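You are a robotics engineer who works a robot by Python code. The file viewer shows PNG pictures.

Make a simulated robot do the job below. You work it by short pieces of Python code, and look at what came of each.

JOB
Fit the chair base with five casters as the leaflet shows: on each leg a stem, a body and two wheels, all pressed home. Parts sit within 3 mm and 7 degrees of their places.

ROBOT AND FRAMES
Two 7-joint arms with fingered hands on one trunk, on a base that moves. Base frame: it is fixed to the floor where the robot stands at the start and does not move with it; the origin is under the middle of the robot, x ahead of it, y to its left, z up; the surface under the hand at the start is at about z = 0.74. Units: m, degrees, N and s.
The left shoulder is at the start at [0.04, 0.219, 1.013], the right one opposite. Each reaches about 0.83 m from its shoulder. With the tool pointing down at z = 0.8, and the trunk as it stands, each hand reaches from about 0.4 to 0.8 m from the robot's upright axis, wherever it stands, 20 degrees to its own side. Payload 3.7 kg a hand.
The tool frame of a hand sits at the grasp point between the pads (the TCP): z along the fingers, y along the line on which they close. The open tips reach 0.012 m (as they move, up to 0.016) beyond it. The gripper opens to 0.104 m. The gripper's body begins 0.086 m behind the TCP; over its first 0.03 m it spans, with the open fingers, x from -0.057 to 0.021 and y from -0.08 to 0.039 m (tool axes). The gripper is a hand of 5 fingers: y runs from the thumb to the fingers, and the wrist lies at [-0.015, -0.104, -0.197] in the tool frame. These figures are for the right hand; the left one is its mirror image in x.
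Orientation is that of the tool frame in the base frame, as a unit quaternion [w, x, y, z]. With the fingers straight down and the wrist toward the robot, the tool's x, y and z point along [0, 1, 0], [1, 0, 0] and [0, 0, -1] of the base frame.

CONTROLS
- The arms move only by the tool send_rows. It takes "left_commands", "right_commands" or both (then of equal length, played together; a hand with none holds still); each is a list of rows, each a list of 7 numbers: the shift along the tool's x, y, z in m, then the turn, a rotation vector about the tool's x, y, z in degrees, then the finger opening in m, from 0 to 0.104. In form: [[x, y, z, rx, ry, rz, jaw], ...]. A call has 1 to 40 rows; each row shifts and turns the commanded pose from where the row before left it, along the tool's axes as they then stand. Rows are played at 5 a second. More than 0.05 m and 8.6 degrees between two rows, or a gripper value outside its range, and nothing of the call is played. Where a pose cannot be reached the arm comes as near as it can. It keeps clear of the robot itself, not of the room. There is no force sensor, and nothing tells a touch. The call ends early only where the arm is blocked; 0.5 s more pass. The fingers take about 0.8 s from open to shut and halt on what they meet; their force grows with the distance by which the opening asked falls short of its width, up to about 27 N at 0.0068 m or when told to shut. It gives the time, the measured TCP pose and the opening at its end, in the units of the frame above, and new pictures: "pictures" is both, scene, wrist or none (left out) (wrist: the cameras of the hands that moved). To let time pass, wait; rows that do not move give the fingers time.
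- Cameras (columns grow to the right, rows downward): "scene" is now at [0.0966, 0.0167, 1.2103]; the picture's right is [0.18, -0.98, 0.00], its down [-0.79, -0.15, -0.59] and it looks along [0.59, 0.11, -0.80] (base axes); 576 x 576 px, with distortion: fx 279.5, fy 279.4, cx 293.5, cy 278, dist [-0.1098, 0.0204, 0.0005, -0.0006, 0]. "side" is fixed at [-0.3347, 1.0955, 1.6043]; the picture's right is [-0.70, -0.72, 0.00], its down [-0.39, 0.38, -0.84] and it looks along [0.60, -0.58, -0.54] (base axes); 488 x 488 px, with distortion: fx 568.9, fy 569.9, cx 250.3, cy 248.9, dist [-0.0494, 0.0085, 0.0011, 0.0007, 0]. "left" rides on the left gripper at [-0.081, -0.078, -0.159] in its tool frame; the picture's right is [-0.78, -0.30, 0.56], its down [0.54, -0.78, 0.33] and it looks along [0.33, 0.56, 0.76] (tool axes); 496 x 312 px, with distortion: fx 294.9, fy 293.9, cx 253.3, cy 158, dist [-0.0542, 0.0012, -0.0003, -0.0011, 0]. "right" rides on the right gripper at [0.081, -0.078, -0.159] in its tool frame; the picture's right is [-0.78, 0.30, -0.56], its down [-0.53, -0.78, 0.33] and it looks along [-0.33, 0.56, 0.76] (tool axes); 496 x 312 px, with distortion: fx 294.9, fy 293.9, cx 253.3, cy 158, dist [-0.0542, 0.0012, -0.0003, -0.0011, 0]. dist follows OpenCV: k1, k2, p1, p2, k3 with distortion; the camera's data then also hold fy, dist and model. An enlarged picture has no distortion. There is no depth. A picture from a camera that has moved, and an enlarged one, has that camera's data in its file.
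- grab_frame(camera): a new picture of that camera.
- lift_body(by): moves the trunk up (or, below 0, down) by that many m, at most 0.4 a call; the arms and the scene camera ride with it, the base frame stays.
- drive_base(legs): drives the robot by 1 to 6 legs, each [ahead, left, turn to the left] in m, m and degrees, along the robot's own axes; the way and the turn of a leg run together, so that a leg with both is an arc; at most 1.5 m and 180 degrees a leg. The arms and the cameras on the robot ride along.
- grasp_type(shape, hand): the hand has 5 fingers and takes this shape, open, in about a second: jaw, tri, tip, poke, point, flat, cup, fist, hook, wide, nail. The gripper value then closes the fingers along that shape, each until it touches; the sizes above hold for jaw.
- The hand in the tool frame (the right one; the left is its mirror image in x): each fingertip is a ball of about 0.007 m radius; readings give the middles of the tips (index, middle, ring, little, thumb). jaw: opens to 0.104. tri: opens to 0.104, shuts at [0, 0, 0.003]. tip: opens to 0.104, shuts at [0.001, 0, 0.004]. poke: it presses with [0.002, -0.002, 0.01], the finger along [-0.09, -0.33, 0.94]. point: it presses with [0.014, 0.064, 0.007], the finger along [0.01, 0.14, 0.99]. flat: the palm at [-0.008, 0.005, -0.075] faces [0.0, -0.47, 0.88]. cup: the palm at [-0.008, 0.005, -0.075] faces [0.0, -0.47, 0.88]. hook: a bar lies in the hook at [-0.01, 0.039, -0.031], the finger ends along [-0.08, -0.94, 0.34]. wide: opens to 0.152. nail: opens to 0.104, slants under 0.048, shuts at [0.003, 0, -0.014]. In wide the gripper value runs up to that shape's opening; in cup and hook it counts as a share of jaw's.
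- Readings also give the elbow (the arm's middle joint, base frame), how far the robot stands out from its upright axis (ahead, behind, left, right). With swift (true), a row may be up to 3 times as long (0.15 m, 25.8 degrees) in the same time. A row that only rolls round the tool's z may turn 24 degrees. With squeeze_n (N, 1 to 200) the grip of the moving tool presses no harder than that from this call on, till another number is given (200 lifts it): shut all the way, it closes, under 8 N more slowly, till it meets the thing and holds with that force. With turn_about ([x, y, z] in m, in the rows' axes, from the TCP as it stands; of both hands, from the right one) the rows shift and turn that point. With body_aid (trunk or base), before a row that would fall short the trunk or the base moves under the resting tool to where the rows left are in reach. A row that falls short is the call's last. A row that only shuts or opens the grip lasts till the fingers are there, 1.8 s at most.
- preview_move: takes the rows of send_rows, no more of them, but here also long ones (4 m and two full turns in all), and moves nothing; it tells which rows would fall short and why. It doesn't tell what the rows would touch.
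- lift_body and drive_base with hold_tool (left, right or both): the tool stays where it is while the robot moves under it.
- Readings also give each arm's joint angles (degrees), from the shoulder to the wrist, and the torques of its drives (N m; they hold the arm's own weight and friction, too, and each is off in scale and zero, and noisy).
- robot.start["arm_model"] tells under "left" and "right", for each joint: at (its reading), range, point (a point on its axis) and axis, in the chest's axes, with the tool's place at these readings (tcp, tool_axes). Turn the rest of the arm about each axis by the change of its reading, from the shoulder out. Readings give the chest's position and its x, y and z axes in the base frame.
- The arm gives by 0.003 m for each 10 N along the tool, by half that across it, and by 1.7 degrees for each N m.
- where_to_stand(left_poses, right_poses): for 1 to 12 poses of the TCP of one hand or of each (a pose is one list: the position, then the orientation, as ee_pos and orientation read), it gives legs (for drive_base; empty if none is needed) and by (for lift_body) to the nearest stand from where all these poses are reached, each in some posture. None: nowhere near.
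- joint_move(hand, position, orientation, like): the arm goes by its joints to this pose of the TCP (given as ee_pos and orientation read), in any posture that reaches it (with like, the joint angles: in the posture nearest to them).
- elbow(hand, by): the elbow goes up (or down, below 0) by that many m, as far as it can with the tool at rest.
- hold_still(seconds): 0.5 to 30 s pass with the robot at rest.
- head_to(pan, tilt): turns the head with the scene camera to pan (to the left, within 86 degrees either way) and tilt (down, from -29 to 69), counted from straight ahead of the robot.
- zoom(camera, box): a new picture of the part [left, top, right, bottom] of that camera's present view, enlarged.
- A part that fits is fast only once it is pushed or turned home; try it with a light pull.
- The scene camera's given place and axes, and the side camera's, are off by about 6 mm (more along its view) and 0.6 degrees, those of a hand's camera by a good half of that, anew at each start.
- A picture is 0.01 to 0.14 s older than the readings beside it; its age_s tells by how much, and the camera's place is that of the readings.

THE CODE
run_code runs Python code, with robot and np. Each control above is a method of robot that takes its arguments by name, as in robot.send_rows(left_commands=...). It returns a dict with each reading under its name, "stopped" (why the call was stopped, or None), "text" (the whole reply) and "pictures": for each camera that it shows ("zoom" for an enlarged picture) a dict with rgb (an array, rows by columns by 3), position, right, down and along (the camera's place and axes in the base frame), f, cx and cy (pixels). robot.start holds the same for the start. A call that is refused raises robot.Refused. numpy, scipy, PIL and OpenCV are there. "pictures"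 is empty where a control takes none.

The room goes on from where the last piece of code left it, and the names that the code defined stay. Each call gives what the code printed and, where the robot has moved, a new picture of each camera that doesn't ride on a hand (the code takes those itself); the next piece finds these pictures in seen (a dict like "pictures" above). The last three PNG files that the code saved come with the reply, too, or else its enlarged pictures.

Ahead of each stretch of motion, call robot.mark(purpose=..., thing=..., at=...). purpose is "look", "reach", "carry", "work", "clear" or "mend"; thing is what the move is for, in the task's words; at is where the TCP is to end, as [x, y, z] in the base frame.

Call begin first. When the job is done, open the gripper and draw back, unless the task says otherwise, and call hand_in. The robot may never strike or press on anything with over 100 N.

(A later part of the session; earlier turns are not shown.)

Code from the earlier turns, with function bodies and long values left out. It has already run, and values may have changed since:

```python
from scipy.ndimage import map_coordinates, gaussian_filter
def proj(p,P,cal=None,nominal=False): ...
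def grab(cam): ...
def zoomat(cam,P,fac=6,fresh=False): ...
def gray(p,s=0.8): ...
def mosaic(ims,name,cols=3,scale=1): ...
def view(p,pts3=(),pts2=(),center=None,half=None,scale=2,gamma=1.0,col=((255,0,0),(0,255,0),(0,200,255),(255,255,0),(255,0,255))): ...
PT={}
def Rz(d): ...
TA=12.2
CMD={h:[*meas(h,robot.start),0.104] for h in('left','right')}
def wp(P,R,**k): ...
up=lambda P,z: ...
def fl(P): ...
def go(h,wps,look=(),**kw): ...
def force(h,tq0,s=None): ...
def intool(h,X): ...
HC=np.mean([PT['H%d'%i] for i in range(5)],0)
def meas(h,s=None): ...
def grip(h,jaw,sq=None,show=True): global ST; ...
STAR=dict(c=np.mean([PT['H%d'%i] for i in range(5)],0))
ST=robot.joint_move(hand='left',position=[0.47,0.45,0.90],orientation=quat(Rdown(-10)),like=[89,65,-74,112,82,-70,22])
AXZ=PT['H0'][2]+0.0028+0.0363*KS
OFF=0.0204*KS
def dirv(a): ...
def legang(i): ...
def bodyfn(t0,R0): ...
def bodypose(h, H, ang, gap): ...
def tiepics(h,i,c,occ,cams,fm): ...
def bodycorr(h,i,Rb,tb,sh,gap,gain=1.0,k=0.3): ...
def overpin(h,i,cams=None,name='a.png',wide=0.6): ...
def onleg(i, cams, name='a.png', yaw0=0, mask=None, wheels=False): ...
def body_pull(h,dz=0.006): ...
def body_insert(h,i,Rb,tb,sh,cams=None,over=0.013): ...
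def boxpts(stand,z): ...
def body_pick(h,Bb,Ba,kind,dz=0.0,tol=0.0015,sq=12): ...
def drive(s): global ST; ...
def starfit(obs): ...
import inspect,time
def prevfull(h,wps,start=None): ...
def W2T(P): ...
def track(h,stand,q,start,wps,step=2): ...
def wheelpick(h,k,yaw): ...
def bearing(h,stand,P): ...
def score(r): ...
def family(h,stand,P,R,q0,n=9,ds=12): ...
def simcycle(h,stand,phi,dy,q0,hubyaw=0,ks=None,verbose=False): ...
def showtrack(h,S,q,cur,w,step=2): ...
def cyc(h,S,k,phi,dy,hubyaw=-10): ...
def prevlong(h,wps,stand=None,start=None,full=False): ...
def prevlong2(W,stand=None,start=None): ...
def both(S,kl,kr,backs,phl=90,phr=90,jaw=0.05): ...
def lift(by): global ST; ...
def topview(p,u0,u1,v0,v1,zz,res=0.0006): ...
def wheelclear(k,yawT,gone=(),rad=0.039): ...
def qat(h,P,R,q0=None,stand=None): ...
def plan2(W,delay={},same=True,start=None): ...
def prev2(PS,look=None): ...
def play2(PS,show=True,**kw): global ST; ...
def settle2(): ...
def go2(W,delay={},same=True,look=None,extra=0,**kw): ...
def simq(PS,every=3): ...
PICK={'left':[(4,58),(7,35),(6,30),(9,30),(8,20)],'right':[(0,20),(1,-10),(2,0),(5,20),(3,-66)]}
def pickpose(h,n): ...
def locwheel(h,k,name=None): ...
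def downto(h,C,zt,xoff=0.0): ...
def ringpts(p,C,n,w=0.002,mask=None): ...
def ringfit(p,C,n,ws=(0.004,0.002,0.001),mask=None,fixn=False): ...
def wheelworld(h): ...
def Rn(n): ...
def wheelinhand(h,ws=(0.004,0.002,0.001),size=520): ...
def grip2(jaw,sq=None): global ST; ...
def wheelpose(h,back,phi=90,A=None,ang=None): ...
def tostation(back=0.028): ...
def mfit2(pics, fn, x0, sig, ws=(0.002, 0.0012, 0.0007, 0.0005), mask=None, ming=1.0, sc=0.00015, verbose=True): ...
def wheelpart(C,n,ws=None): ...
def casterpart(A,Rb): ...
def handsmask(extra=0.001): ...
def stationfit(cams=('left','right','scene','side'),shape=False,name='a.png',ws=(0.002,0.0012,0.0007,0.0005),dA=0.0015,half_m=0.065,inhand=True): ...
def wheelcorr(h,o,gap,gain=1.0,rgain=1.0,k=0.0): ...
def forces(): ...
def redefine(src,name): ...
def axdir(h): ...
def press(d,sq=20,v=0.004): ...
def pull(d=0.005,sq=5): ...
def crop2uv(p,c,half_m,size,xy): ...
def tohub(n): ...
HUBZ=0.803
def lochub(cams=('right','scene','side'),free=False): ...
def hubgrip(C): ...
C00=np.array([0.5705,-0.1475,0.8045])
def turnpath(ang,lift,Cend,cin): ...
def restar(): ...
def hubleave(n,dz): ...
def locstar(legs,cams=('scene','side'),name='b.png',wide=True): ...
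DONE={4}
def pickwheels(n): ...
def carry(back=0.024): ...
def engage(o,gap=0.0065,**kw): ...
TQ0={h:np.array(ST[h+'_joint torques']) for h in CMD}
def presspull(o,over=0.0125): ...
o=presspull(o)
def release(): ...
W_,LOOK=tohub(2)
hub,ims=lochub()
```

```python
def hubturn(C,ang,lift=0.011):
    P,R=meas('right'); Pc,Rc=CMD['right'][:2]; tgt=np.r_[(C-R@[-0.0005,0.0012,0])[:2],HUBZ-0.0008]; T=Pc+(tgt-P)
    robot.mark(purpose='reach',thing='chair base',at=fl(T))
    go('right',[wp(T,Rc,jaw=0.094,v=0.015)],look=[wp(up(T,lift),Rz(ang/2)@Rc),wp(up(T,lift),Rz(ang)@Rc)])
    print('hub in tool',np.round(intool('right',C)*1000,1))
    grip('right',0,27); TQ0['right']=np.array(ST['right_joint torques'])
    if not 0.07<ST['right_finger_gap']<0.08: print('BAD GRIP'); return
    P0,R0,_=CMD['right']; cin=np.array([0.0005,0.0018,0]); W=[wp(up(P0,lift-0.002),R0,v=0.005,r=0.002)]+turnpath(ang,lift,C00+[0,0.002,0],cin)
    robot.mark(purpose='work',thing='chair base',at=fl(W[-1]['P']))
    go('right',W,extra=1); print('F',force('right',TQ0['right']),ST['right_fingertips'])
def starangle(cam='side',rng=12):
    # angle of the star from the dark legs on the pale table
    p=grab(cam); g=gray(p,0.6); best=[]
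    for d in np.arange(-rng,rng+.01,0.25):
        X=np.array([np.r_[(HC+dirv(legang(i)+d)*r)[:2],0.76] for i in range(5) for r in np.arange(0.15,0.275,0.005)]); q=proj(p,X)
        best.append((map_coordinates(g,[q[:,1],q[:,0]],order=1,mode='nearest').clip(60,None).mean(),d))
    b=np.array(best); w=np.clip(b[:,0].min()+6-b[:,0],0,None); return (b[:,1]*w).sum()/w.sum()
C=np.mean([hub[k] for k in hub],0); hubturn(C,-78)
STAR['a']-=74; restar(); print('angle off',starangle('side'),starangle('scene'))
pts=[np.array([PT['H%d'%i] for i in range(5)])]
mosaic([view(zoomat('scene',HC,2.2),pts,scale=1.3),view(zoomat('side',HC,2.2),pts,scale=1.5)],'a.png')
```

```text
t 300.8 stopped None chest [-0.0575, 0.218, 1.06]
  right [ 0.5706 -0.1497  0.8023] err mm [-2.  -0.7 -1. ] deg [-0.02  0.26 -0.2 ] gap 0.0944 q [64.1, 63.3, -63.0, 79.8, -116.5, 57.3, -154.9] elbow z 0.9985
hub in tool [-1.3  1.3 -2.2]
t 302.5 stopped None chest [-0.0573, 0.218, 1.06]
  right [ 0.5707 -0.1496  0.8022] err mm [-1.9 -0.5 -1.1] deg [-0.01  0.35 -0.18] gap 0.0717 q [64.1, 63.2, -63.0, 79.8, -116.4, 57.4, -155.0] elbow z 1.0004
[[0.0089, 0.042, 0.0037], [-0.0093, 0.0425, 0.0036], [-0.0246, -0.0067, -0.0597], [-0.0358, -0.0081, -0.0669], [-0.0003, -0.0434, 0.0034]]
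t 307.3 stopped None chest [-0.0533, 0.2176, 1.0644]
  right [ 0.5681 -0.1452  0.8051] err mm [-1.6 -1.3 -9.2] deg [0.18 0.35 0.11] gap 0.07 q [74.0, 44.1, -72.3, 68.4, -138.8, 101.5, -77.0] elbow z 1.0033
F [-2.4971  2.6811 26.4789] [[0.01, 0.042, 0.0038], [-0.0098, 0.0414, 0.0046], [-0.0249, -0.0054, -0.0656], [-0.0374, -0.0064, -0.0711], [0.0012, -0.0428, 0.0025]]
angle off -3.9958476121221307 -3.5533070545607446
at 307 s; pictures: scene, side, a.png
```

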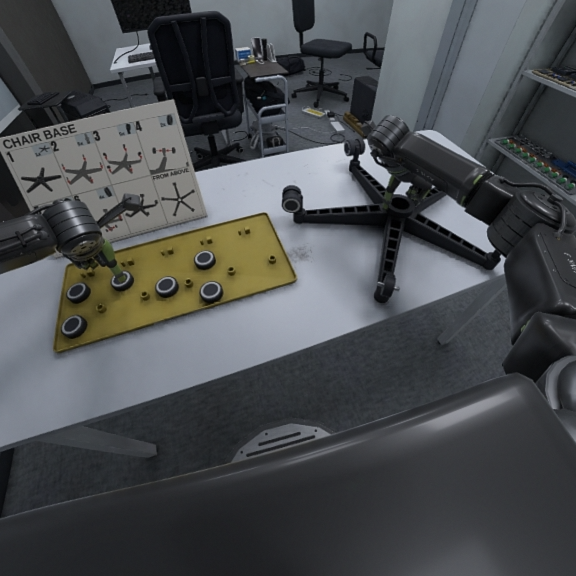

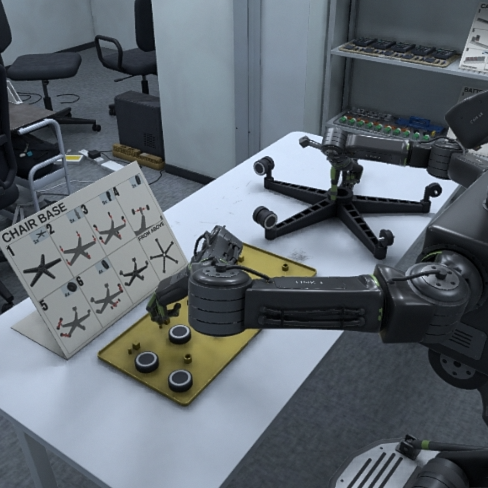

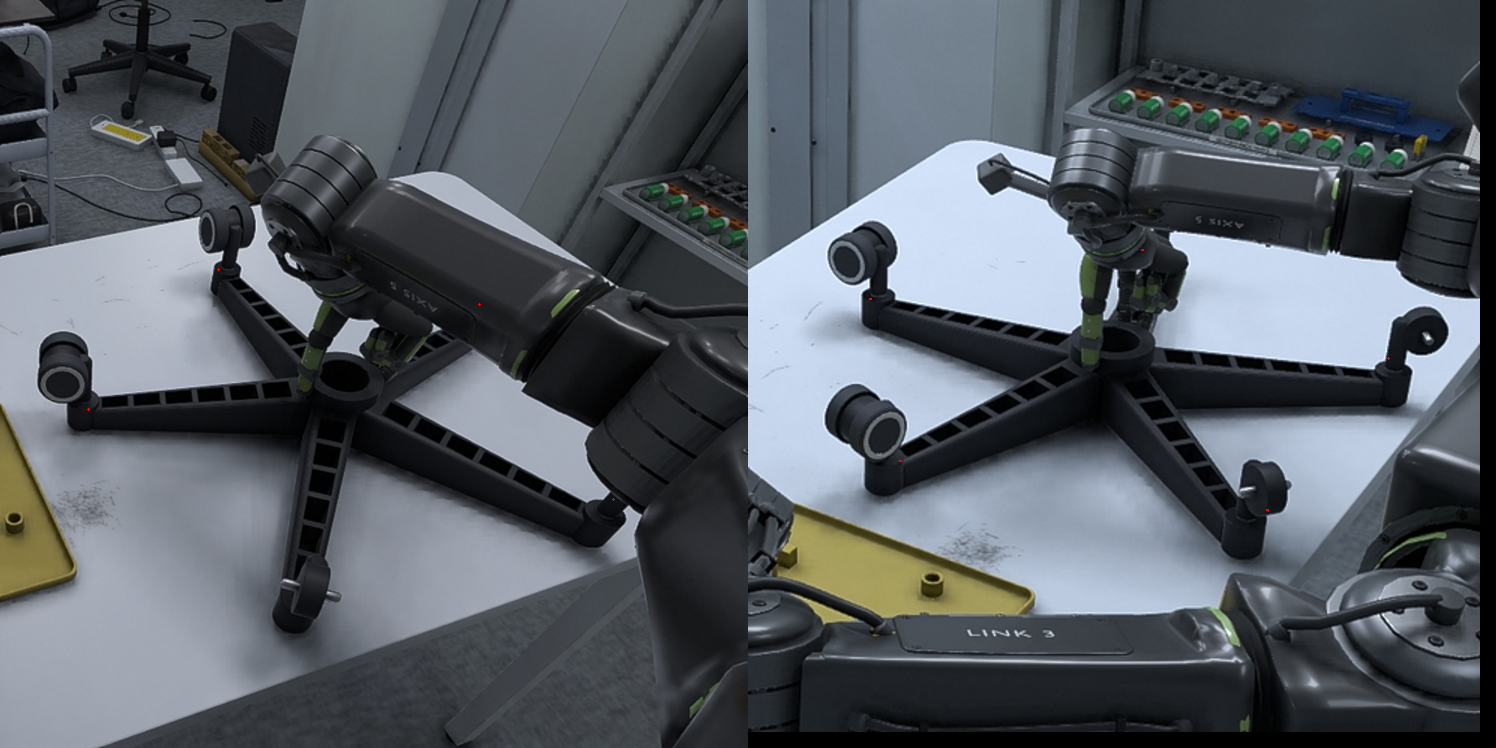

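```python
STAR['a']-=3.8; STAR['c'][:2]=0.5695,-0.1465; restar()
hubleave(2,0.0115)
obs,yaws=locstar((2,4)); starfit(obs); AX=dict(A=np.r_[obs[2],AXZ]+dirv(yaws[2])*OFF,ang=yaws[2]); print(AX,legang(2)%360)
ims,out=onleg(2,('side',),None)
```

```text
t 314.8 stopped None chest [-0.0566, 0.2215, 1.058]
  right [0.4887 0.3649 0.7956] err mm [-1.6  1.8 -1.9] deg [-0.22 -0.03 -0.13] gap 0.0627 q [82.1, 4.1, -90.9, 77.1, -133.0, 74.6, -105.9] elbow z 1.0117
inl [('scene', 223, 369), ('side', 311, 447)]
leg 2 [ 0.3337 -0.0258] dxy [-1.   4.8] ang 153.4
inl [('scene', 535, 889), ('side', 550, 834)]
leg 4 [ 0.8261 -0.1011] dxy [-1.5  1.1] ang 8.5
star fit res mm [0.05 0.05] moved [-1.9  3. ] turned -0.43
{'A': array([ 0.3153, -0.0166,  0.8138]), 'ang': np.float64(-206.62710859990082)} 153.29972807078025
side leg 2 dxy [-0.  -0.3] body gap -0.06 mm (+-0.15) yaw -0.1
at 315 s; pictures: scene, side, b.png
```

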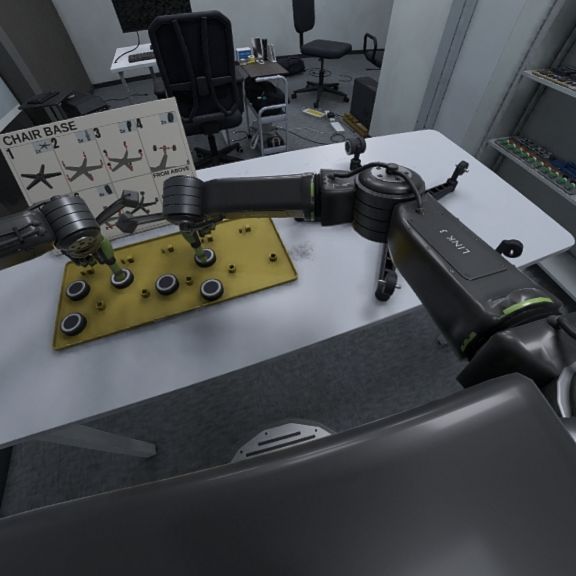

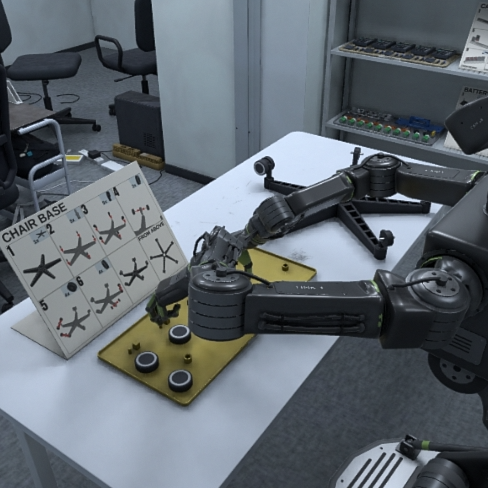

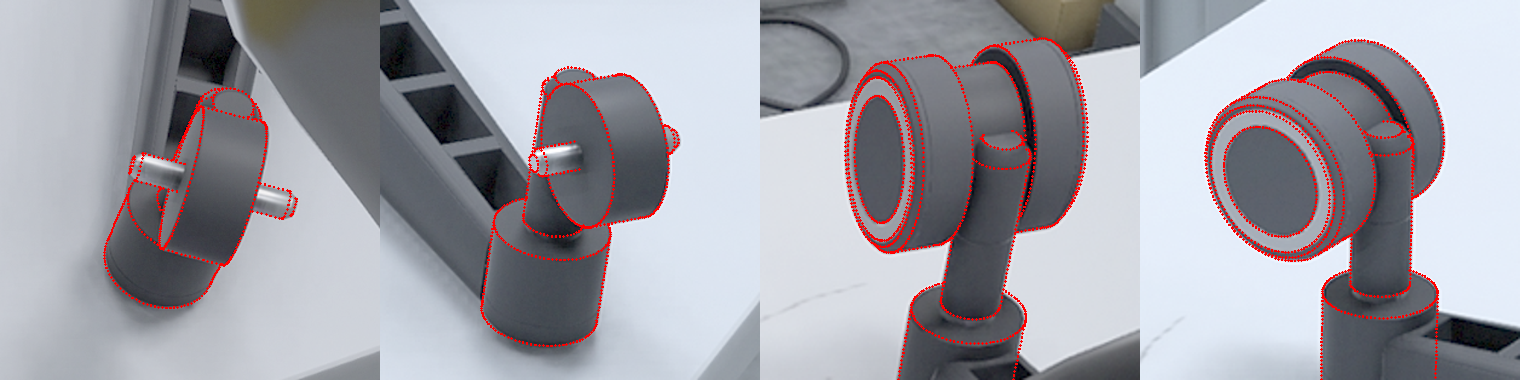

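```python
redefine(inspect.getsource(pickwheels).replace("0.758,-0.0005","0.759,-0.0005").replace("-0.0052<","-0.006<").replace("0.757,0.0005","0.7575,0.0003"),'pickwheels')
ok=pickwheels(2)
```

```text
left wheel 6 vs map [ 0.6 -0.5  0. ] r 16.49 in tool [-1.2 -1.7 37.2]
right wheel 2 vs map [0.3 0.5 0. ] r 16.71 in tool [-1.6  1.6 34. ]
t 316.8 stopped None chest [-0.0565, 0.2214, 1.058]
  left [0.4556 0.5571 0.7587] err mm [-0.   0.1  2.4] deg [-0.06  0.34 -0.09] gap 0.0625 q [93.1, 44.8, -113.3, 98.5, 50.0, -72.5, 101.8] elbow z 1.0632
  right [0.4922 0.3625 0.76  ] err mm [-1.2  0.  -0.9] deg [-0.22  0.03 -0.11] gap 0.0627 q [79.0, 3.6, -93.2, 74.6, -135.5, 71.0, -105.1] elbow z 0.9972
left wheel in tool [ 1.9  0.6 -2.5] tilt deg [ 0.2 -0.2] world n [0.001 0.002 1.   ] inl 168/180 rms 0.051 bias -0.03
right wheel in tool [ 1.3 -2.3 -3.3] tilt deg [-0.8  0.3] world n [ 0.009 -0.009  1.   ] inl 159/180 rms 0.074 bias 0.16
t 318.1 stopped None chest [-0.0566, 0.2215, 1.058]
  left [0.4544 0.5566 0.7598] err mm [-1.2 -0.4  3.6] deg [-0.09  0.35 -0.1 ] gap 0.0433 q [93.1, 44.9, -113.2, 98.6, 50.0, -72.5, 101.8] elbow z 1.0644
  right [0.4919 0.3627 0.7597] err mm [-1.5  0.2 -1.2] deg [-0.23  0.03 -0.12] gap 0.0434 q [79.0, 3.6, -93.2, 74.6, -135.6, 71.0, -105.0] elbow z 0.996
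[[-0.0092, 0.027, 0.004], [0.0097, 0.0274, 0.0042], [0.0259, -0.007, -0.0572], [0.0356, -0.0078, -0.0617], [-0.0001, -0.0332, 0.0034]] [[0.0087, 0.0275, 0.004], [-0.0095, 0.027, 0.004], [-0.0242, -0.008, -0.0569], [-0.0362, -0.0081, -0.0637], [0.0002, -0.0303, 0.0033]]
left wheel in tool [ 1.  -2.8 -2.2] tilt deg [0.6 0.1] world n [0.001 0.01  1.   ] inl 173/180 rms 0.048 bias -0.02
right wheel in tool [ 1.3 -0.8 -3.6] tilt deg [-0.   0.6] world n [0.01  0.006 1.   ] inl 149/180 rms 0.076 bias 0.16
at 318 s; pictures: scene, side, a.png
```

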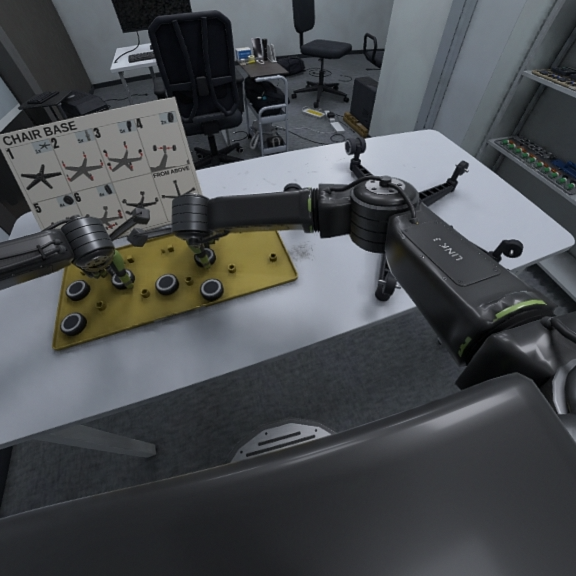

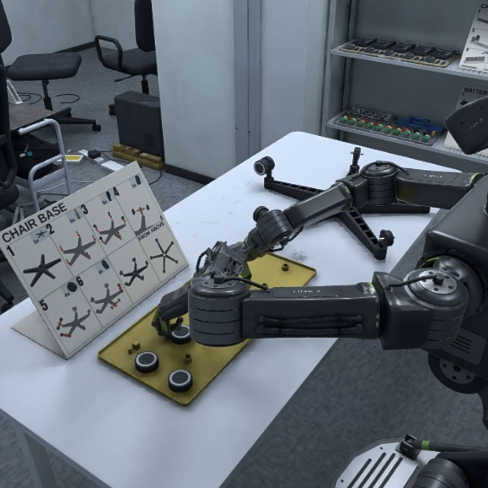

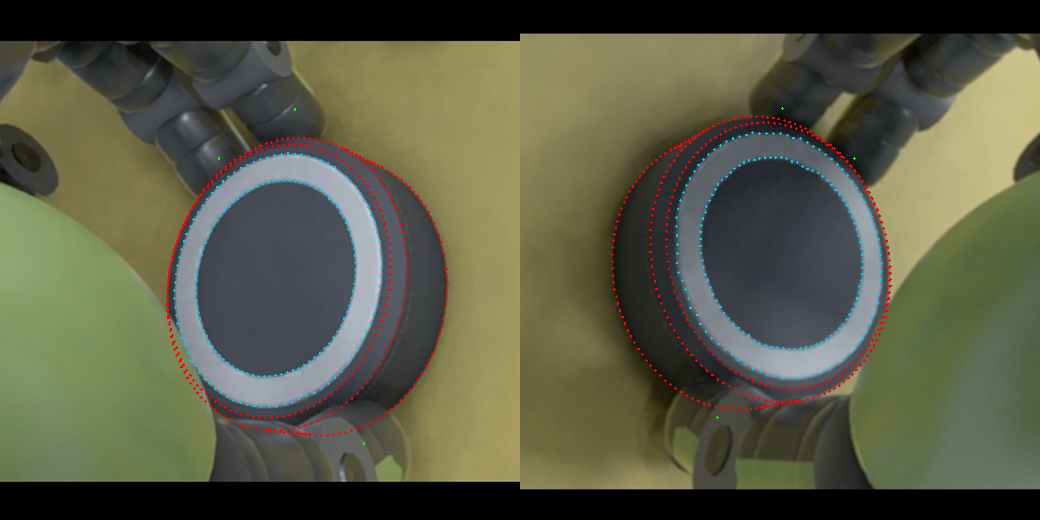

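```python
def handpts(h,P,R):
    s=-1 if h=='left' else 1
    L=[([0.081*s,-0.078,-0.159],0.03),([-0.015*s,-0.104,-0.197],0.05),([0,0,0],0.035),([-0.015*s,0.0,-0.08],0.05),([0.04*s,-0.09,-0.18],0.025)]
    return [(P+R@np.array(p),r) for p,r in L]
def handgap(PS):
    return min(min(np.linalg.norm(a-b)-ra-rb for a,ra in handpts('left',*l[:2]) for b,rb in handpts('right',*r[:2])) for l,r in list(zip(PS['left'],PS['right']))[:-4])
AX['A']=AX['A']+[0.0008,-0.0012,0]
print(handgap(plan2(tostation(0.024))))
if handgap(plan2(tostation(0.024)))>0.015: o=carry()
```

```text
-0.010049363561115687
at 318 s; pictures: none, as the robot has not moved
```

```python
def gaps(PS):
    out=[]
    for l,r in zip(PS['left'],PS['right']):
        out.append(min((round((np.linalg.norm(a-b)-ra-rb)*1000),i,j) for i,(a,ra) in enumerate(handpts('left',*l[:2])) for j,(b,rb) in enumerate(handpts('right',*r[:2]))))
    return out
W_=tostation(0.024)
print(gaps(plan2(W_))); print(gaps(plan2(W_,delay={'left':3},same=False))); print(gaps(plan2(W_,delay={'left':5},same=False)))
```

```text
[(-8, 4, 0), (-10, 4, 0), (-10, 4, 0), (-5, 4, 0), (14, 4, 0), (26, 0, 0), (39, 0, 0), (55, 0, 0), (75, 0, 0), (97, 0, 0), (117, 2, 2), (112, 2, 2), (107, 2, 2), (103, 2, 2), (99, 2, 2), (95, 2, 2), (92, 2, 2), (88, 2, 2), (85, 2, 2), (83, 2, 2), (81, 2, 2), (77, 2, 2), (58, 2, 2), (39, 2, 2), (27, 2, 2), (24, 2, 2)]
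[(-9, 4, 0), (-9, 4, 0), (4, 1, 0), (20, 1, 0), (48, 1, 0), (65, 1, 0), (68, 0, 0), (75, 0, 0), (90, 0, 0), (108, 0, 0), (128, 0, 0), (121, 2, 2), (107, 2, 2), (94, 2, 2), (82, 2, 2), (69, 2, 2), (58, 2, 2), (47, 2, 2), (37, 2, 2), (33, 2, 2), (48, 2, 2), (60, 2, 2), (46, 2, 2), (31, 2, 2), (25, 2, 2), (24, 2, 2)]
[(-9, 4, 0), (-9, 4, 0), (4, 1, 0), (24, 1, 0), (44, 0, 2), (64, 0, 2), (90, 0, 2), (124, 0, 0), (134, 0, 0), (145, 0, 0), (163, 0, 0), (183, 0, 0), (183, 2, 2), (170, 2, 2), (157, 2, 2), (144, 2, 2), (132, 2, 2), (120, 2, 2), (108, 2, 2), (97, 2, 2), (86, 2, 2), (75, 2, 2), (54, 2, 2), (34, 2, 2), (25, 2, 2), (24, 2, 2)]
at 318 s; pictures: none, as the robot has not moved
```

```python
def carry(back=0.024,delay={}):
    W_=tostation(back); LOOK={h:[wp(*wheelpose(h,-0.016))] for h in CMD}
    robot.mark(purpose='carry',thing='wheel',at=fl(W_['right'][-1]['P']))
    go2(W_,delay=delay,look=LOOK)
    return stationfit(ws=(0.003,0.0018,0.001,0.0005))
o=carry(delay={'left':2})
```

```text
t 324.9 stopped None chest [-0.0581, 0.2164, 1.0546]
  left [0.3362 0.0229 0.8113] err mm [-2.  -1.3  0.3] deg [0.24 0.12 0.08] gap 0.0407 q [69.0, -1.4, -85.3, 65.8, 118.2, -61.6, 108.2] elbow z 0.9425
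  right [ 0.2929 -0.06    0.8122] err mm [-1.5 -1.6 -0.8] deg [-0.19  0.03 -0.04] gap 0.041 q [61.0, 109.1, -98.9, 123.5, -29.8, 30.7, -97.4] elbow z 1.0937
left wheel in tool [ 0.8 -2.8 -1.9] tilt deg [0.  0.1] world n [0.455 0.89  0.002] inl 161/179 rms 0.060 bias -0.02
right wheel in tool [ 1.6 -0.9 -2.6] tilt deg [0.  0.9] world n [-0.448 -0.894 -0.003] inl 167/180 rms 0.055 bias -0.05
inl [('left', 619, 752), ('right', 583, 716), ('scene', 654, 803), ('side', 651, 815)]
caster moved [-0.9 -0.2 -0.2] ang 153.1 tilt [0.4 0.1] z 0.8136 | cams {'left': [-0.2, 0.5, -1.1], 'right': [-0.3, 2.2, 1.6], 'scene': [1.1, -2.2, -2.2], 'side': [-0.2, -0.9, 0.1]}
  left hole vs axle: out 1.2 up -1.0 | gap to disc 22.4 | face tilt out -0.5 up -0.2 sd [0.34 0.39 0.28] vs hand [ 0.8 -0.5  0.8]
  right hole vs axle: out 0.7 up 0.9 | gap to disc 22.3 | face tilt out 0.3 up 1.1 sd [0.34 0.4  0.28] vs hand [0.1 1.2 1.2]
at 325 s; pictures: scene, side, a.png
```

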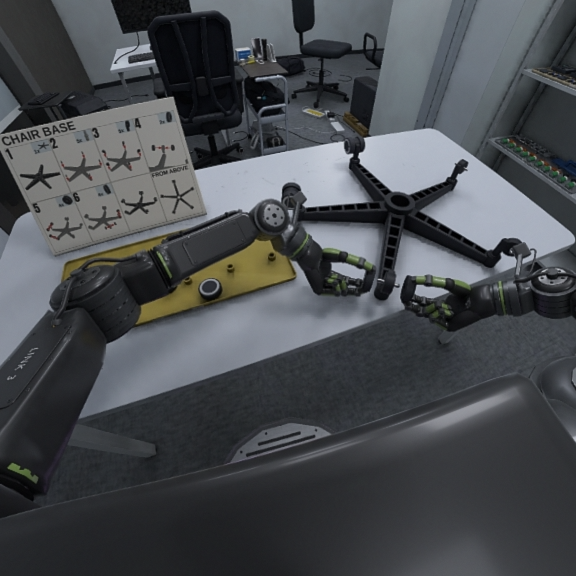

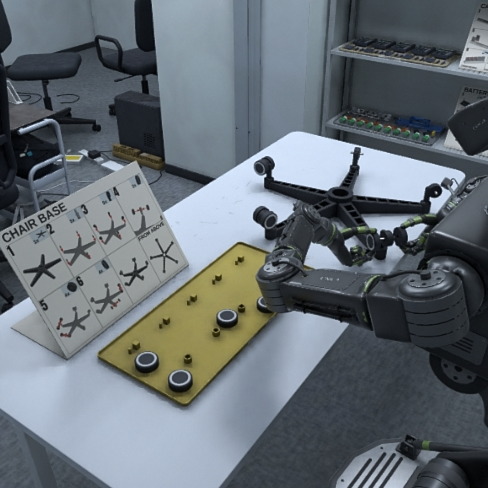

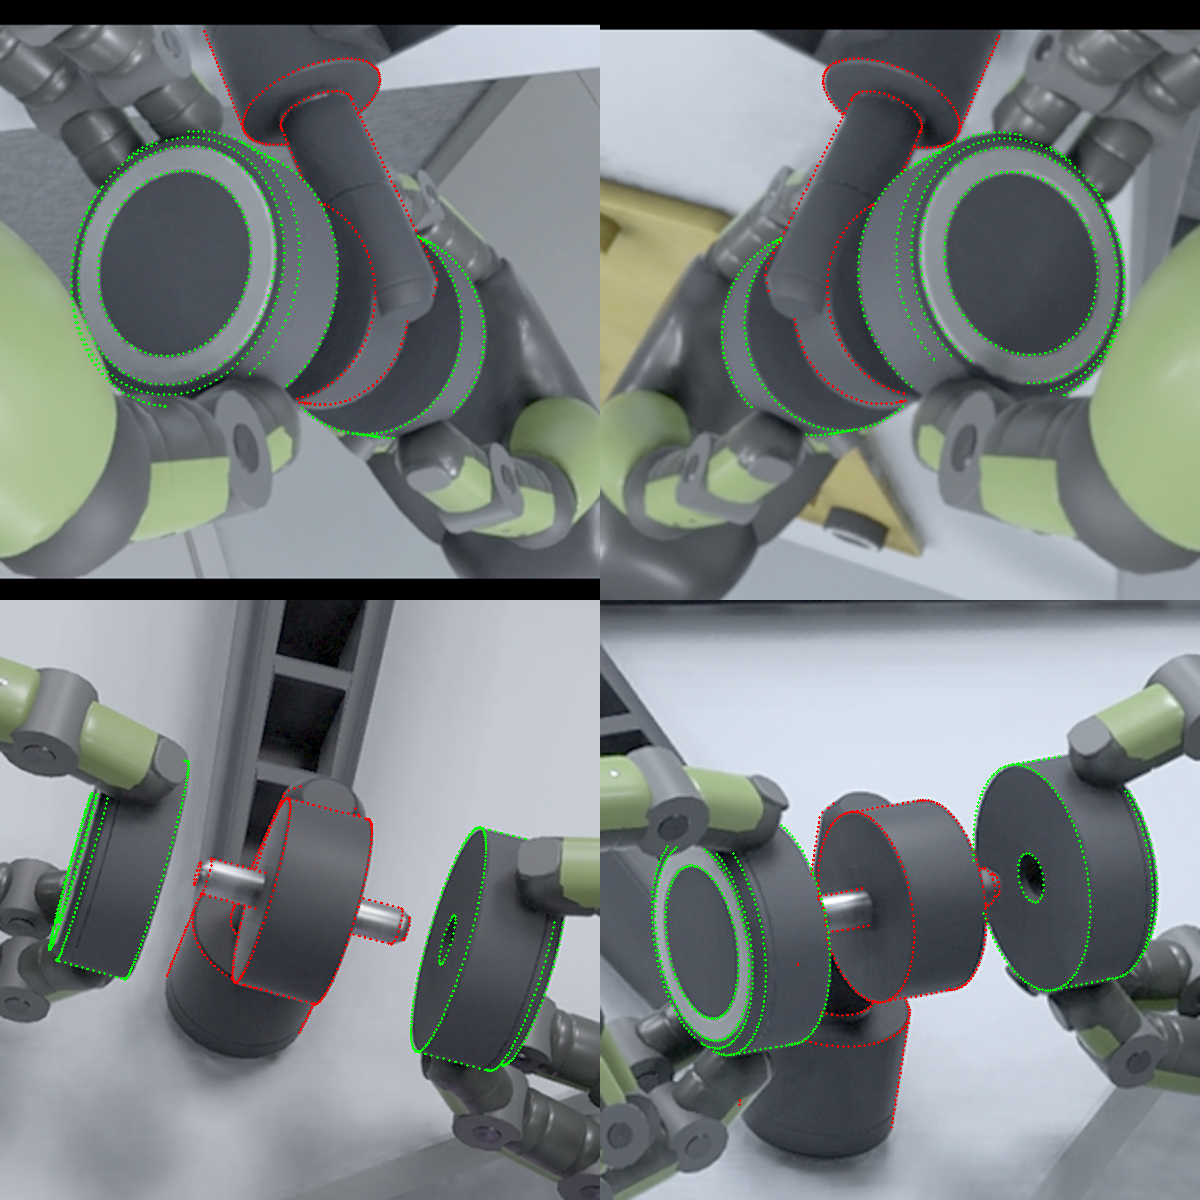

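```python
def fitwheels(o):
    global TQ0
    TQ0={h:np.array(ST[h+'_joint torques']) for h in CMD}
    engage(o); forces()
    o=stationfit(ws=(0.0025,0.0015,0.001,0.0005),name='c.png')
    if all(o[h+'_e'][1]<0.009 and np.hypot(o[h+'_e'][0],o[h+'_e'][2])<0.0012 and np.abs(o[h+'_tilt']).max()<3.5 for h in CMD): return presspull(o)
    print('NOT ENGAGED'); return o
o=fitwheels(o)
```

```text
t 326.6 stopped None chest [-0.0583, 0.2164, 1.0546]
  left [0.3311 0.0093 0.8142] err mm [-0.7 -0.2  2.3] deg [ 0.1   0.25 -0.12] gap 0.0405 q [68.9, -3.1, -85.5, 65.4, 117.6, -60.7, 109.4] elbow z 0.9456
  right [ 0.301  -0.0453  0.8111] err mm [-1.1 -0.7 -0.9] deg [-0.17  0.13 -0.19] gap 0.0408 q [60.2, 106.7, -97.8, 124.2, -30.7, 28.2, -95.1] elbow z 1.0857
F (out,axle,up) {'left': [-0.7, 3.1, -1.3], 'right': [-1.6, -3.0, -2.8]}
left wheel in tool [ 0.9 -2.8 -1.8] tilt deg [0.3 0.1] world n [0.449 0.893 0.001] inl 165/180 rms 0.059 bias -0.03
right wheel in tool [ 1.5 -1.2 -2.5] tilt deg [1.5 0.9] world n [-0.423 -0.906 -0.014] inl 160/180 rms 0.061 bias -0.04
inl [('left', 536, 648), ('right', 561, 616), ('scene', 642, 766), ('side', 605, 679)]
caster moved [1.  1.5 0.2] ang 152.7 tilt [-1.1  1.5] z 0.8139 | cams {'left': [-1.1, 0.4, -3.2], 'right': [-0.2, 2.1, 1.9], 'scene': [0.5, -1.6, -1.0], 'side': [-0.0, -1.1, 0.1]}
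  left hole vs axle: out 0.2 up 0.4 | gap to disc 6.2 | face tilt out 0.9 up 1.9 sd [0.35 0.39 0.28] vs hand [-0.5  0.2 -2.1]
  right hole vs axle: out 0.3 up -0.1 | gap to disc 7.8 | face tilt out -1.6 up -1.7 sd [0.34 0.4  0.28] vs hand [ 0.1 -0.1  0.3]
t 328.2 stopped None chest [-0.0598, 0.2183, 1.0563]
  left [0.329  0.0016 0.8119] err mm [ 5.8  8.6 -0. ] deg [0.22 0.28 0.45] gap 0.039 q [68.6, -4.1, -85.6, 65.0, 116.8, -60.0, 110.4] elbow z 0.9432
  right [ 0.3071 -0.037   0.8105] err mm [ -4.2 -10.4  -1.5] deg [-0.34  0.42 -0.72] gap 0.0388 q [58.9, 105.2, -96.4, 124.8, -32.3, 26.1, -92.5] elbow z 1.0868
F (out,axle,up) {'left': [-3.4, 23.7, -4.6], 'right': [-3.6, -28.1, -2.8]}
[[-0.008, 0.0241, 0.0044], [0.0088, 0.0246, 0.0032], [0.0248, -0.0044, -0.0656], [0.0368, -0.0057, -0.0706], [0.0003, -0.0316, 0.0032]] [[0.009, 0.0248, 0.0041], [-0.0085, 0.0236, 0.0031], [-0.0248, -0.0037, -0.0658], [-0.0366, -0.0048, -0.0711], [-0.0009, -0.0324, 0.0021]]
left wheel in tool [ 1.2 -3.9 -4. ] tilt deg [-1.5  0.5] world n [ 0.469  0.883 -0.005] inl 148/171 rms 0.062 bias -0.02
right wheel in tool [ 0.2 -2.6 -4.8] tilt deg [-0.4  0.5] world n [-0.462 -0.887 -0.002] inl 153/176 rms 0.063 bias -0.04
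inl [('left', 512, 563), ('right', 501, 563), ('scene', 497, 577), ('side', 525, 597)]
caster moved [-0.2 -0.2 -0. ] ang 150.9 tilt [0.3 0.1] z 0.8138 | cams {'left': [-1.2, 0.6, -2.3], 'right': [-1.3, 0.8, 0.7], 'scene': [0.3, -1.0, 0.2], 'side': [0.3, -0.9, 0.0]}
  left hole vs axle: out -0.2 up -0.3 | gap to disc 0.8 | face tilt out 1.2 up -0.3 sd [0.35 0.4  0.28] vs hand [0.1 0.3 1. ]
  right hole vs axle: out -0.7 up -0.2 | gap to disc 1.2 | face tilt out -0.9 up 0.8 sd [0.35 0.41 0.28] vs hand [-1.1 -1.3 -1.3]
t 329.3 stopped None chest [-0.0581, 0.2172, 1.0545]
  left [0.329  0.0036 0.8124] err mm [-1.7 -2.7  0.5] deg [ 0.11  0.21 -0.31] gap 0.0399 q [68.6, -3.9, -85.3, 65.1, 116.9, -60.7, 109.8] elbow z 0.9423
  right [ 0.3032 -0.0411  0.8111] err mm [-0.2 -0.3 -0.9] deg [0.15 0.03 0.02] gap 0.0416 q [60.1, 105.9, -97.8, 124.5, -30.3, 27.3, -95.5] elbow z 1.0875
F (out,axle,up) {'left': [-1.3, -0.4, -2.0], 'right': [0.8, 3.1, 2.3]}
[[-0.0092, 0.0245, 0.0036], [0.0089, 0.0258, 0.0039], [0.0248, -0.0044, -0.0656], [0.0368, -0.0057, -0.0706], [-0.0003, -0.0332, 0.0035]] [[0.0091, 0.0269, 0.0033], [-0.0084, 0.0261, 0.0038], [-0.0248, -0.0037, -0.0658], [-0.0366, -0.0048, -0.0711], [-0.0003, -0.0314, 0.0032]]
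left wheel in tool [ 0.7 -3.7 -1.3] tilt deg [-0.7 -0. ] world n [0.468 0.884 0.003] inl 164/180 rms 0.061 bias -0.02
right wheel in tool [ 1.2 -1.4 -2.5] tilt deg [-0.8  0.4] world n [-0.457 -0.889 -0.01 ] inl 164/180 rms 0.061 bias -0.04
inl [('left', 533, 587), ('right', 521, 579), ('scene', 492, 601), ('side', 515, 605)]
caster moved [-0.3 -0.9 -0.1] ang 151.2 tilt [ 1. -0.] z 0.8138 | cams {'left': [-1.0, 0.3, -2.5], 'right': [0.3, 1.9, 1.3], 'scene': [-0.2, -1.2, 0.5], 'side': [-0.1, -1.1, -0.1]}
  left hole vs axle: out -0.2 up -0.3 | gap to disc 0.8 | face tilt out 1.3 up -0.6 sd [0.35 0.4  0.28] vs hand [ 0.5  0.  -0.1]
  right hole vs axle: out -0.7 up -0.2 | gap to disc 1.3 | face tilt out -1.0 up 1.0 sd [0.34 0.41 0.28] vs hand [1.7 1.5 0.4]
at 329 s; pictures: scene, side, c.png, b.png, a.png
```

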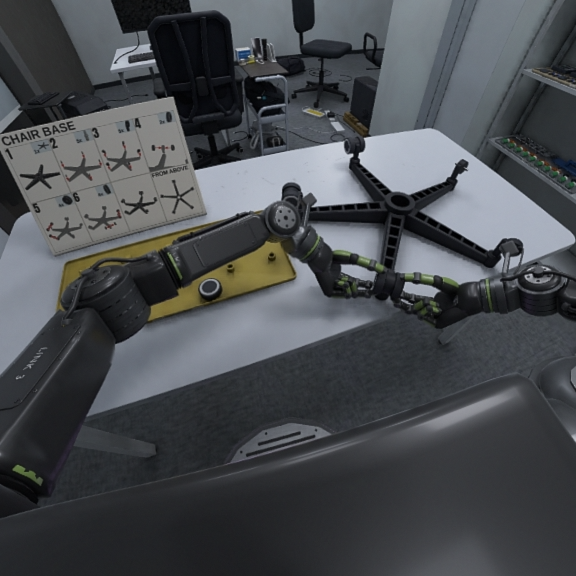

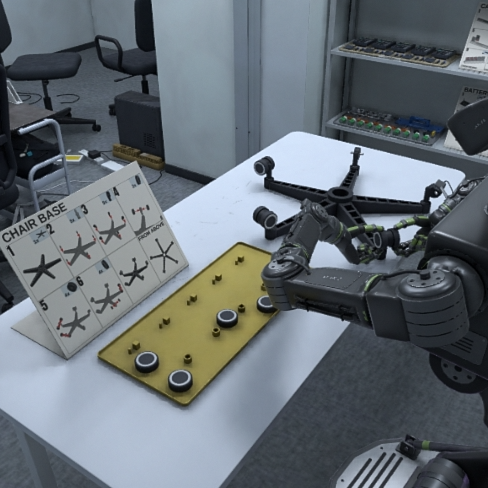

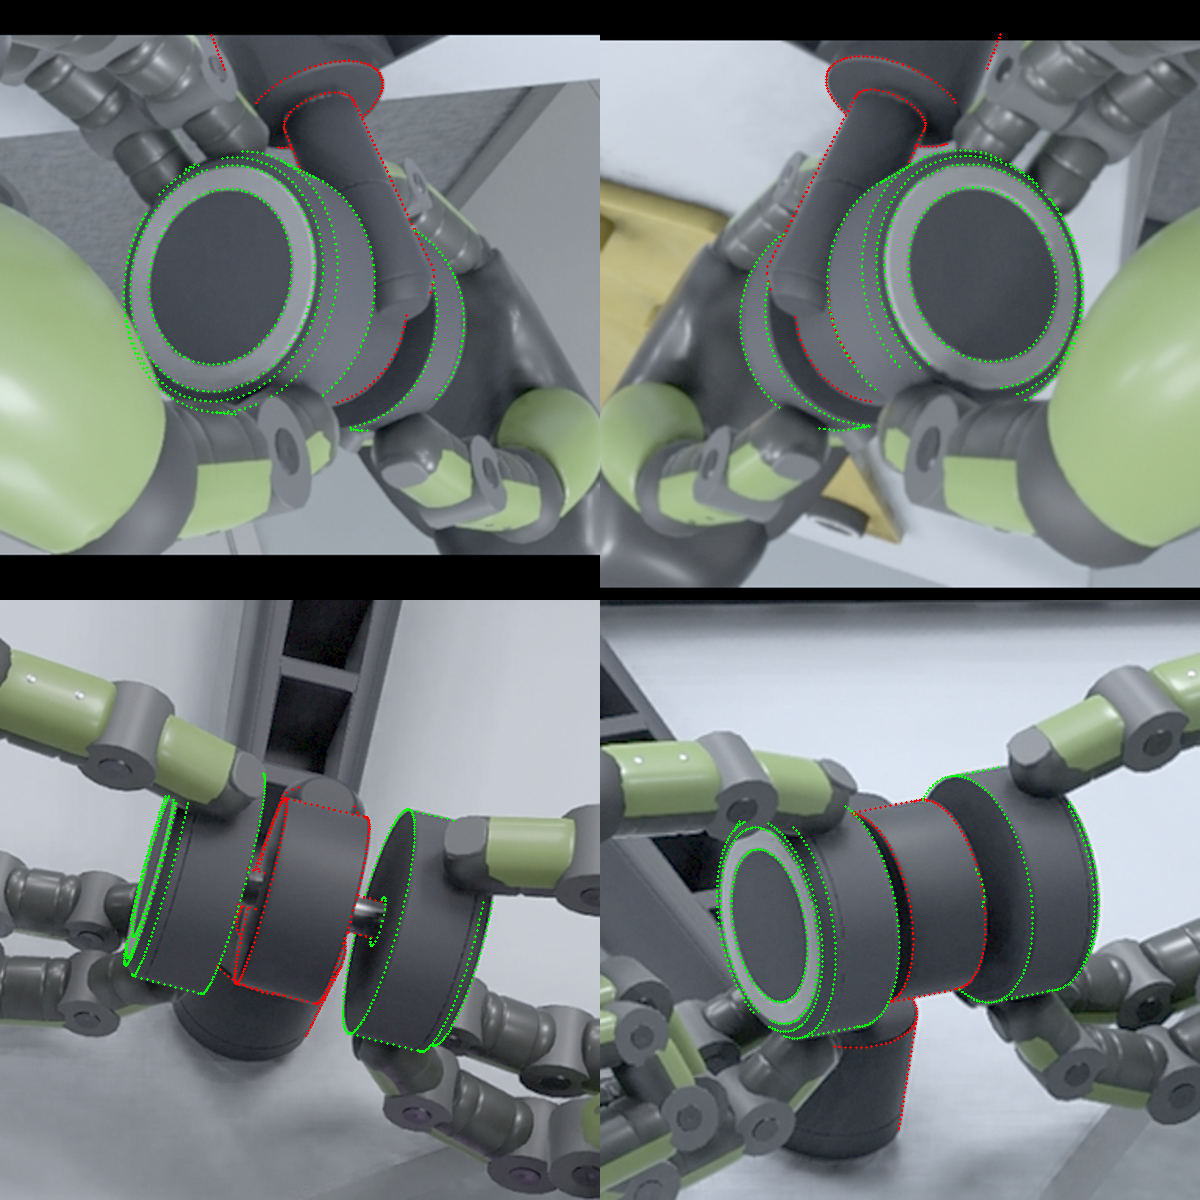

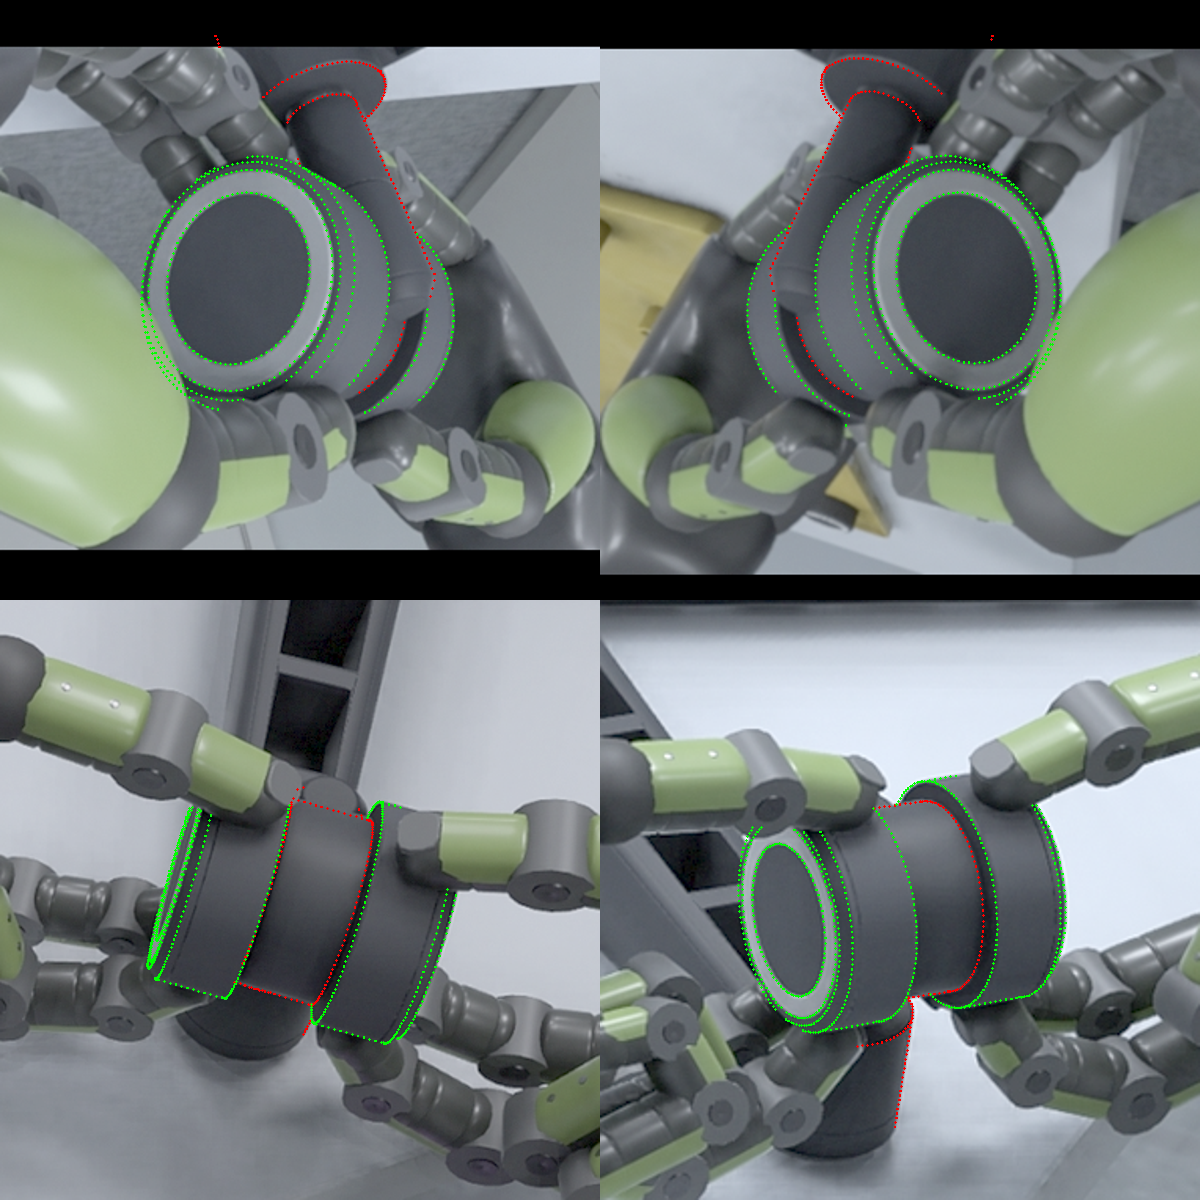

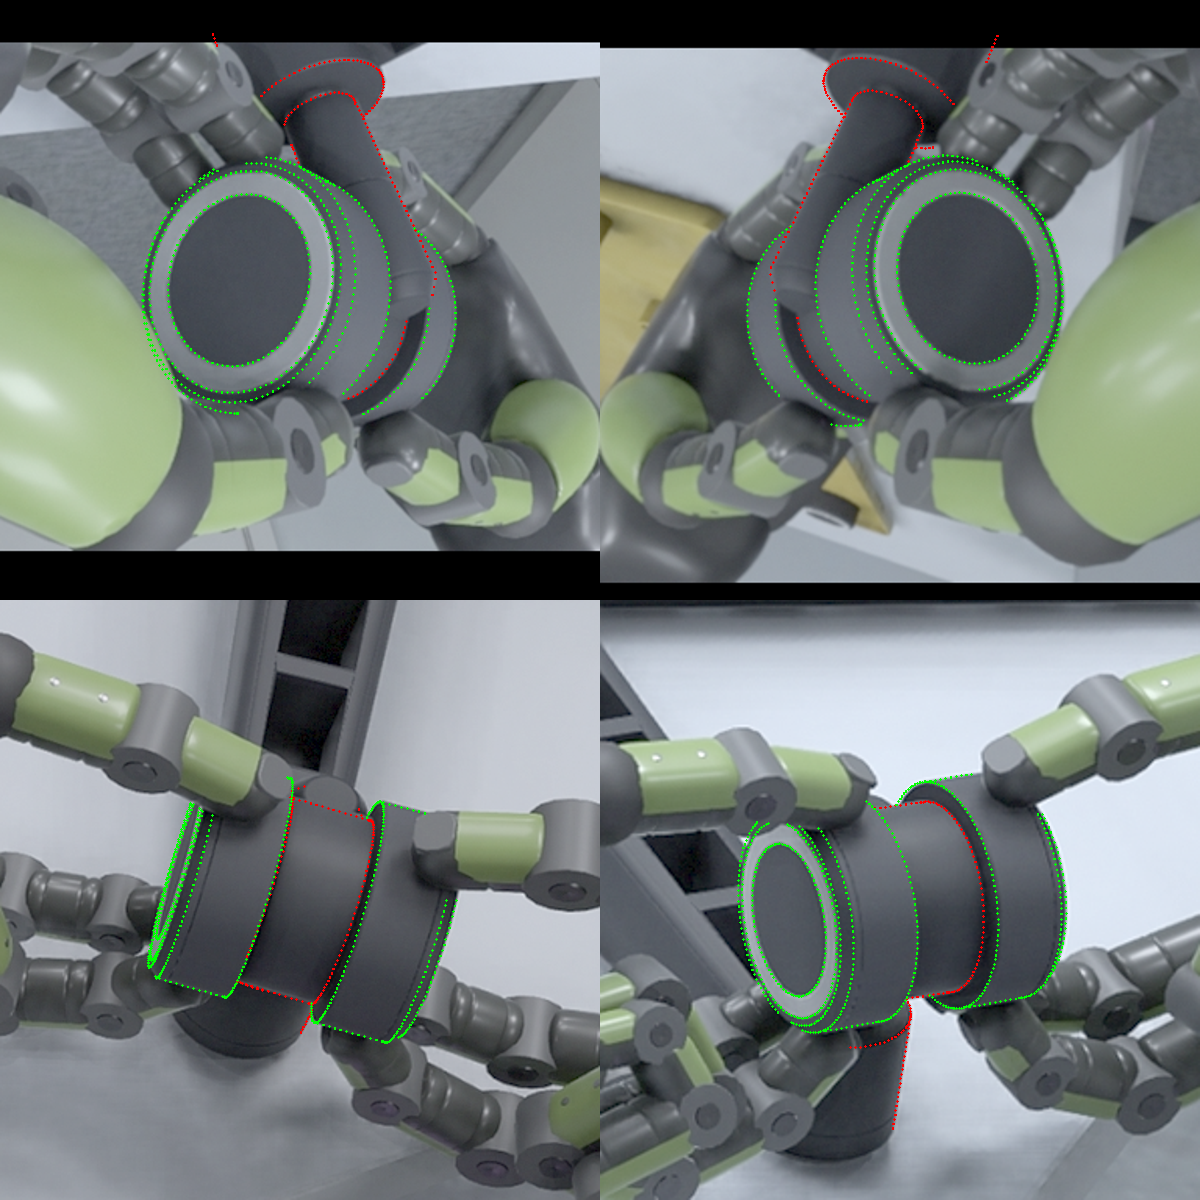

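```python
DONE.add(2)
def pairgap(kl,yl,kr,yr):
    a=wheelpick('left',kl,yl+TA); b=wheelpick('right',kr,yr+TA)
    return [gaps({'left':[(up(a[0],d1),a[1])],'right':[(up(b[0],d2),b[1])]})[0] for d1,d2 in ((0,0),(0.04,0.1))]
for c in ((8,20,5,20),(8,-20,5,20),(9,-35,5,20),(9,30,3,-66),(9,-35,3,-66),(8,20,3,-66)): print(c,pairgap(*c))
G=(0,1,2,4,6,7)
print('W5',[(y,round(wheelclear(5,y,G)*1000)) for y in range(0,45,5)])
print('W8',[(y,round(wheelclear(8,y,G)*1000)) for y in range(-30,35,5)])
print('W9',[(y,round(wheelclear(9,y,G+(8,5))*1000)) for y in range(-45,45,5)])
print('W3',[(y,round(wheelclear(3,y,G+(8,5))*1000)) for y in range(-85,-50,5)])
```

```text
(8, 20, 5, 20) [(63, 0, 3), (41, 0, 3)]
(8, -20, 5, 20) [(63, 0, 0), (77, 0, 0)]
(9, -35, 5, 20) [(85, 0, 0), (97, 0, 0)]
(9, 30, 3, -66) [(40, 0, 1), (61, 0, 0)]
(9, -35, 3, -66) [(120, 0, 1), (140, 0, 1)]
(8, 20, 3, -66) [(37, 0, 0), (54, 0, 0)]
W5 [(0, 29), (5, 29), (10, 29), (15, 30), (20, 27), (25, 24), (30, 21), (35, 18), (40, 14)]
W8 [(-30, 2), (-25, 3), (-20, 1), (-15, 1), (-10, 1), (-5, 3), (0, 2), (5, 1), (10, 1), (15, 3), (20, 5), (25, 4), (30, 1)]
W9 [(-45, -3), (-40, 0), (-35, 2), (-30, 0), (-25, -2), (-20, -3), (-15, -4), (-10, -5), (-5, -5), (0, -6), (5, -5), (10, -5), (15, -4), (20, -3), (25, -2), (30, 0), (35, -3), (40, -5)]
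W3 [(-85, 15), (-80, 13), (-75, 10), (-70, 7), (-65, 4), (-60, 1), (-55, -2)]
at 329 s; pictures: none, as the robot has not moved
```

```python
PICK['left'][3]=(8,20); PICK['left'][4]=(9,-35); PICK['right'][3]=(5,15); PICK['right'][4]=(3,-68)
release()
W_,LOOK=tohub(3)
robot.mark(purpose='reach',thing='chair base',at=fl(W_['right'][-1]['P']))
go2(W_,look=LOOK)
hub,ims=lochub(); mosaic(ims,'a.png')
obs,yaws=locstar((2,3,4,0),wide=False); starfit(obs); print({i:round((yaws[i]-legang(i)+180)%360-180,1) for i in yaws},legang(1)%360)
```

```text
t 336.0 stopped None chest [-0.0581, 0.2201, 1.0605]
  left [0.4352 0.6633 0.8007] err mm [-0.3  1.8  3.2] deg [0.14 0.39 0.03] gap 0.0633 q [91.1, 64.1, -103.1, 98.8, 52.8, -62.9, 72.5] elbow z 1.0599
  right [ 0.5663 -0.1436  0.8317] err mm [-1.3 -0.2 -1.3] deg [-0.19  0.17 -0.36] gap 0.0956 q [68.3, 64.6, -64.7, 82.9, -115.7, 60.7, -153.1] elbow z 1.0121
inl [('right', 179, 250)]
right hub [ 0.5695 -0.1445] vs map [ 1.9 -1. ] in tool [-0.7  3.3 27.2]
inl [('scene', 192, 242)]
scene hub [ 0.5696 -0.1444] vs map [ 2.  -0.9] in tool [-0.7  3.4 27.2]
inl [('side', 263, 306)]
side hub [ 0.57   -0.1463] vs map [ 2.3 -2.9] in tool [-2.6  3.7 27.2]
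inl [('scene', 618, 790), ('side', 593, 829)]
leg 2 [ 0.334  -0.0261] dxy [ 0.3 -0.3] ang 152.2
inl [('scene', 719, 872), ('side', 705, 839)]
leg 3 [0.6073 0.1151] dxy [ 0.  -0.2] ang 80.9
inl [('scene', 516, 886), ('side', 573, 836)]
leg 4 [ 0.8262 -0.1013] dxy [ 0.1 -0.1] ang 8.4
inl [('scene', 269, 378), ('side', 99, 178)]
leg 0 [ 0.6876 -0.3752] dxy [-0.2  0.9] ang 296.7
star fit res mm [0.41 0.3  0.25 0.93] moved [0.1 0. ] turned 0.02
{2: np.float64(-1.1), 3: np.float64(-0.4), 4: np.float64(-0.9), 0: np.float64(-0.6)} 225.31495175683068
at 336 s; pictures: scene, side, a.png, b.png
```

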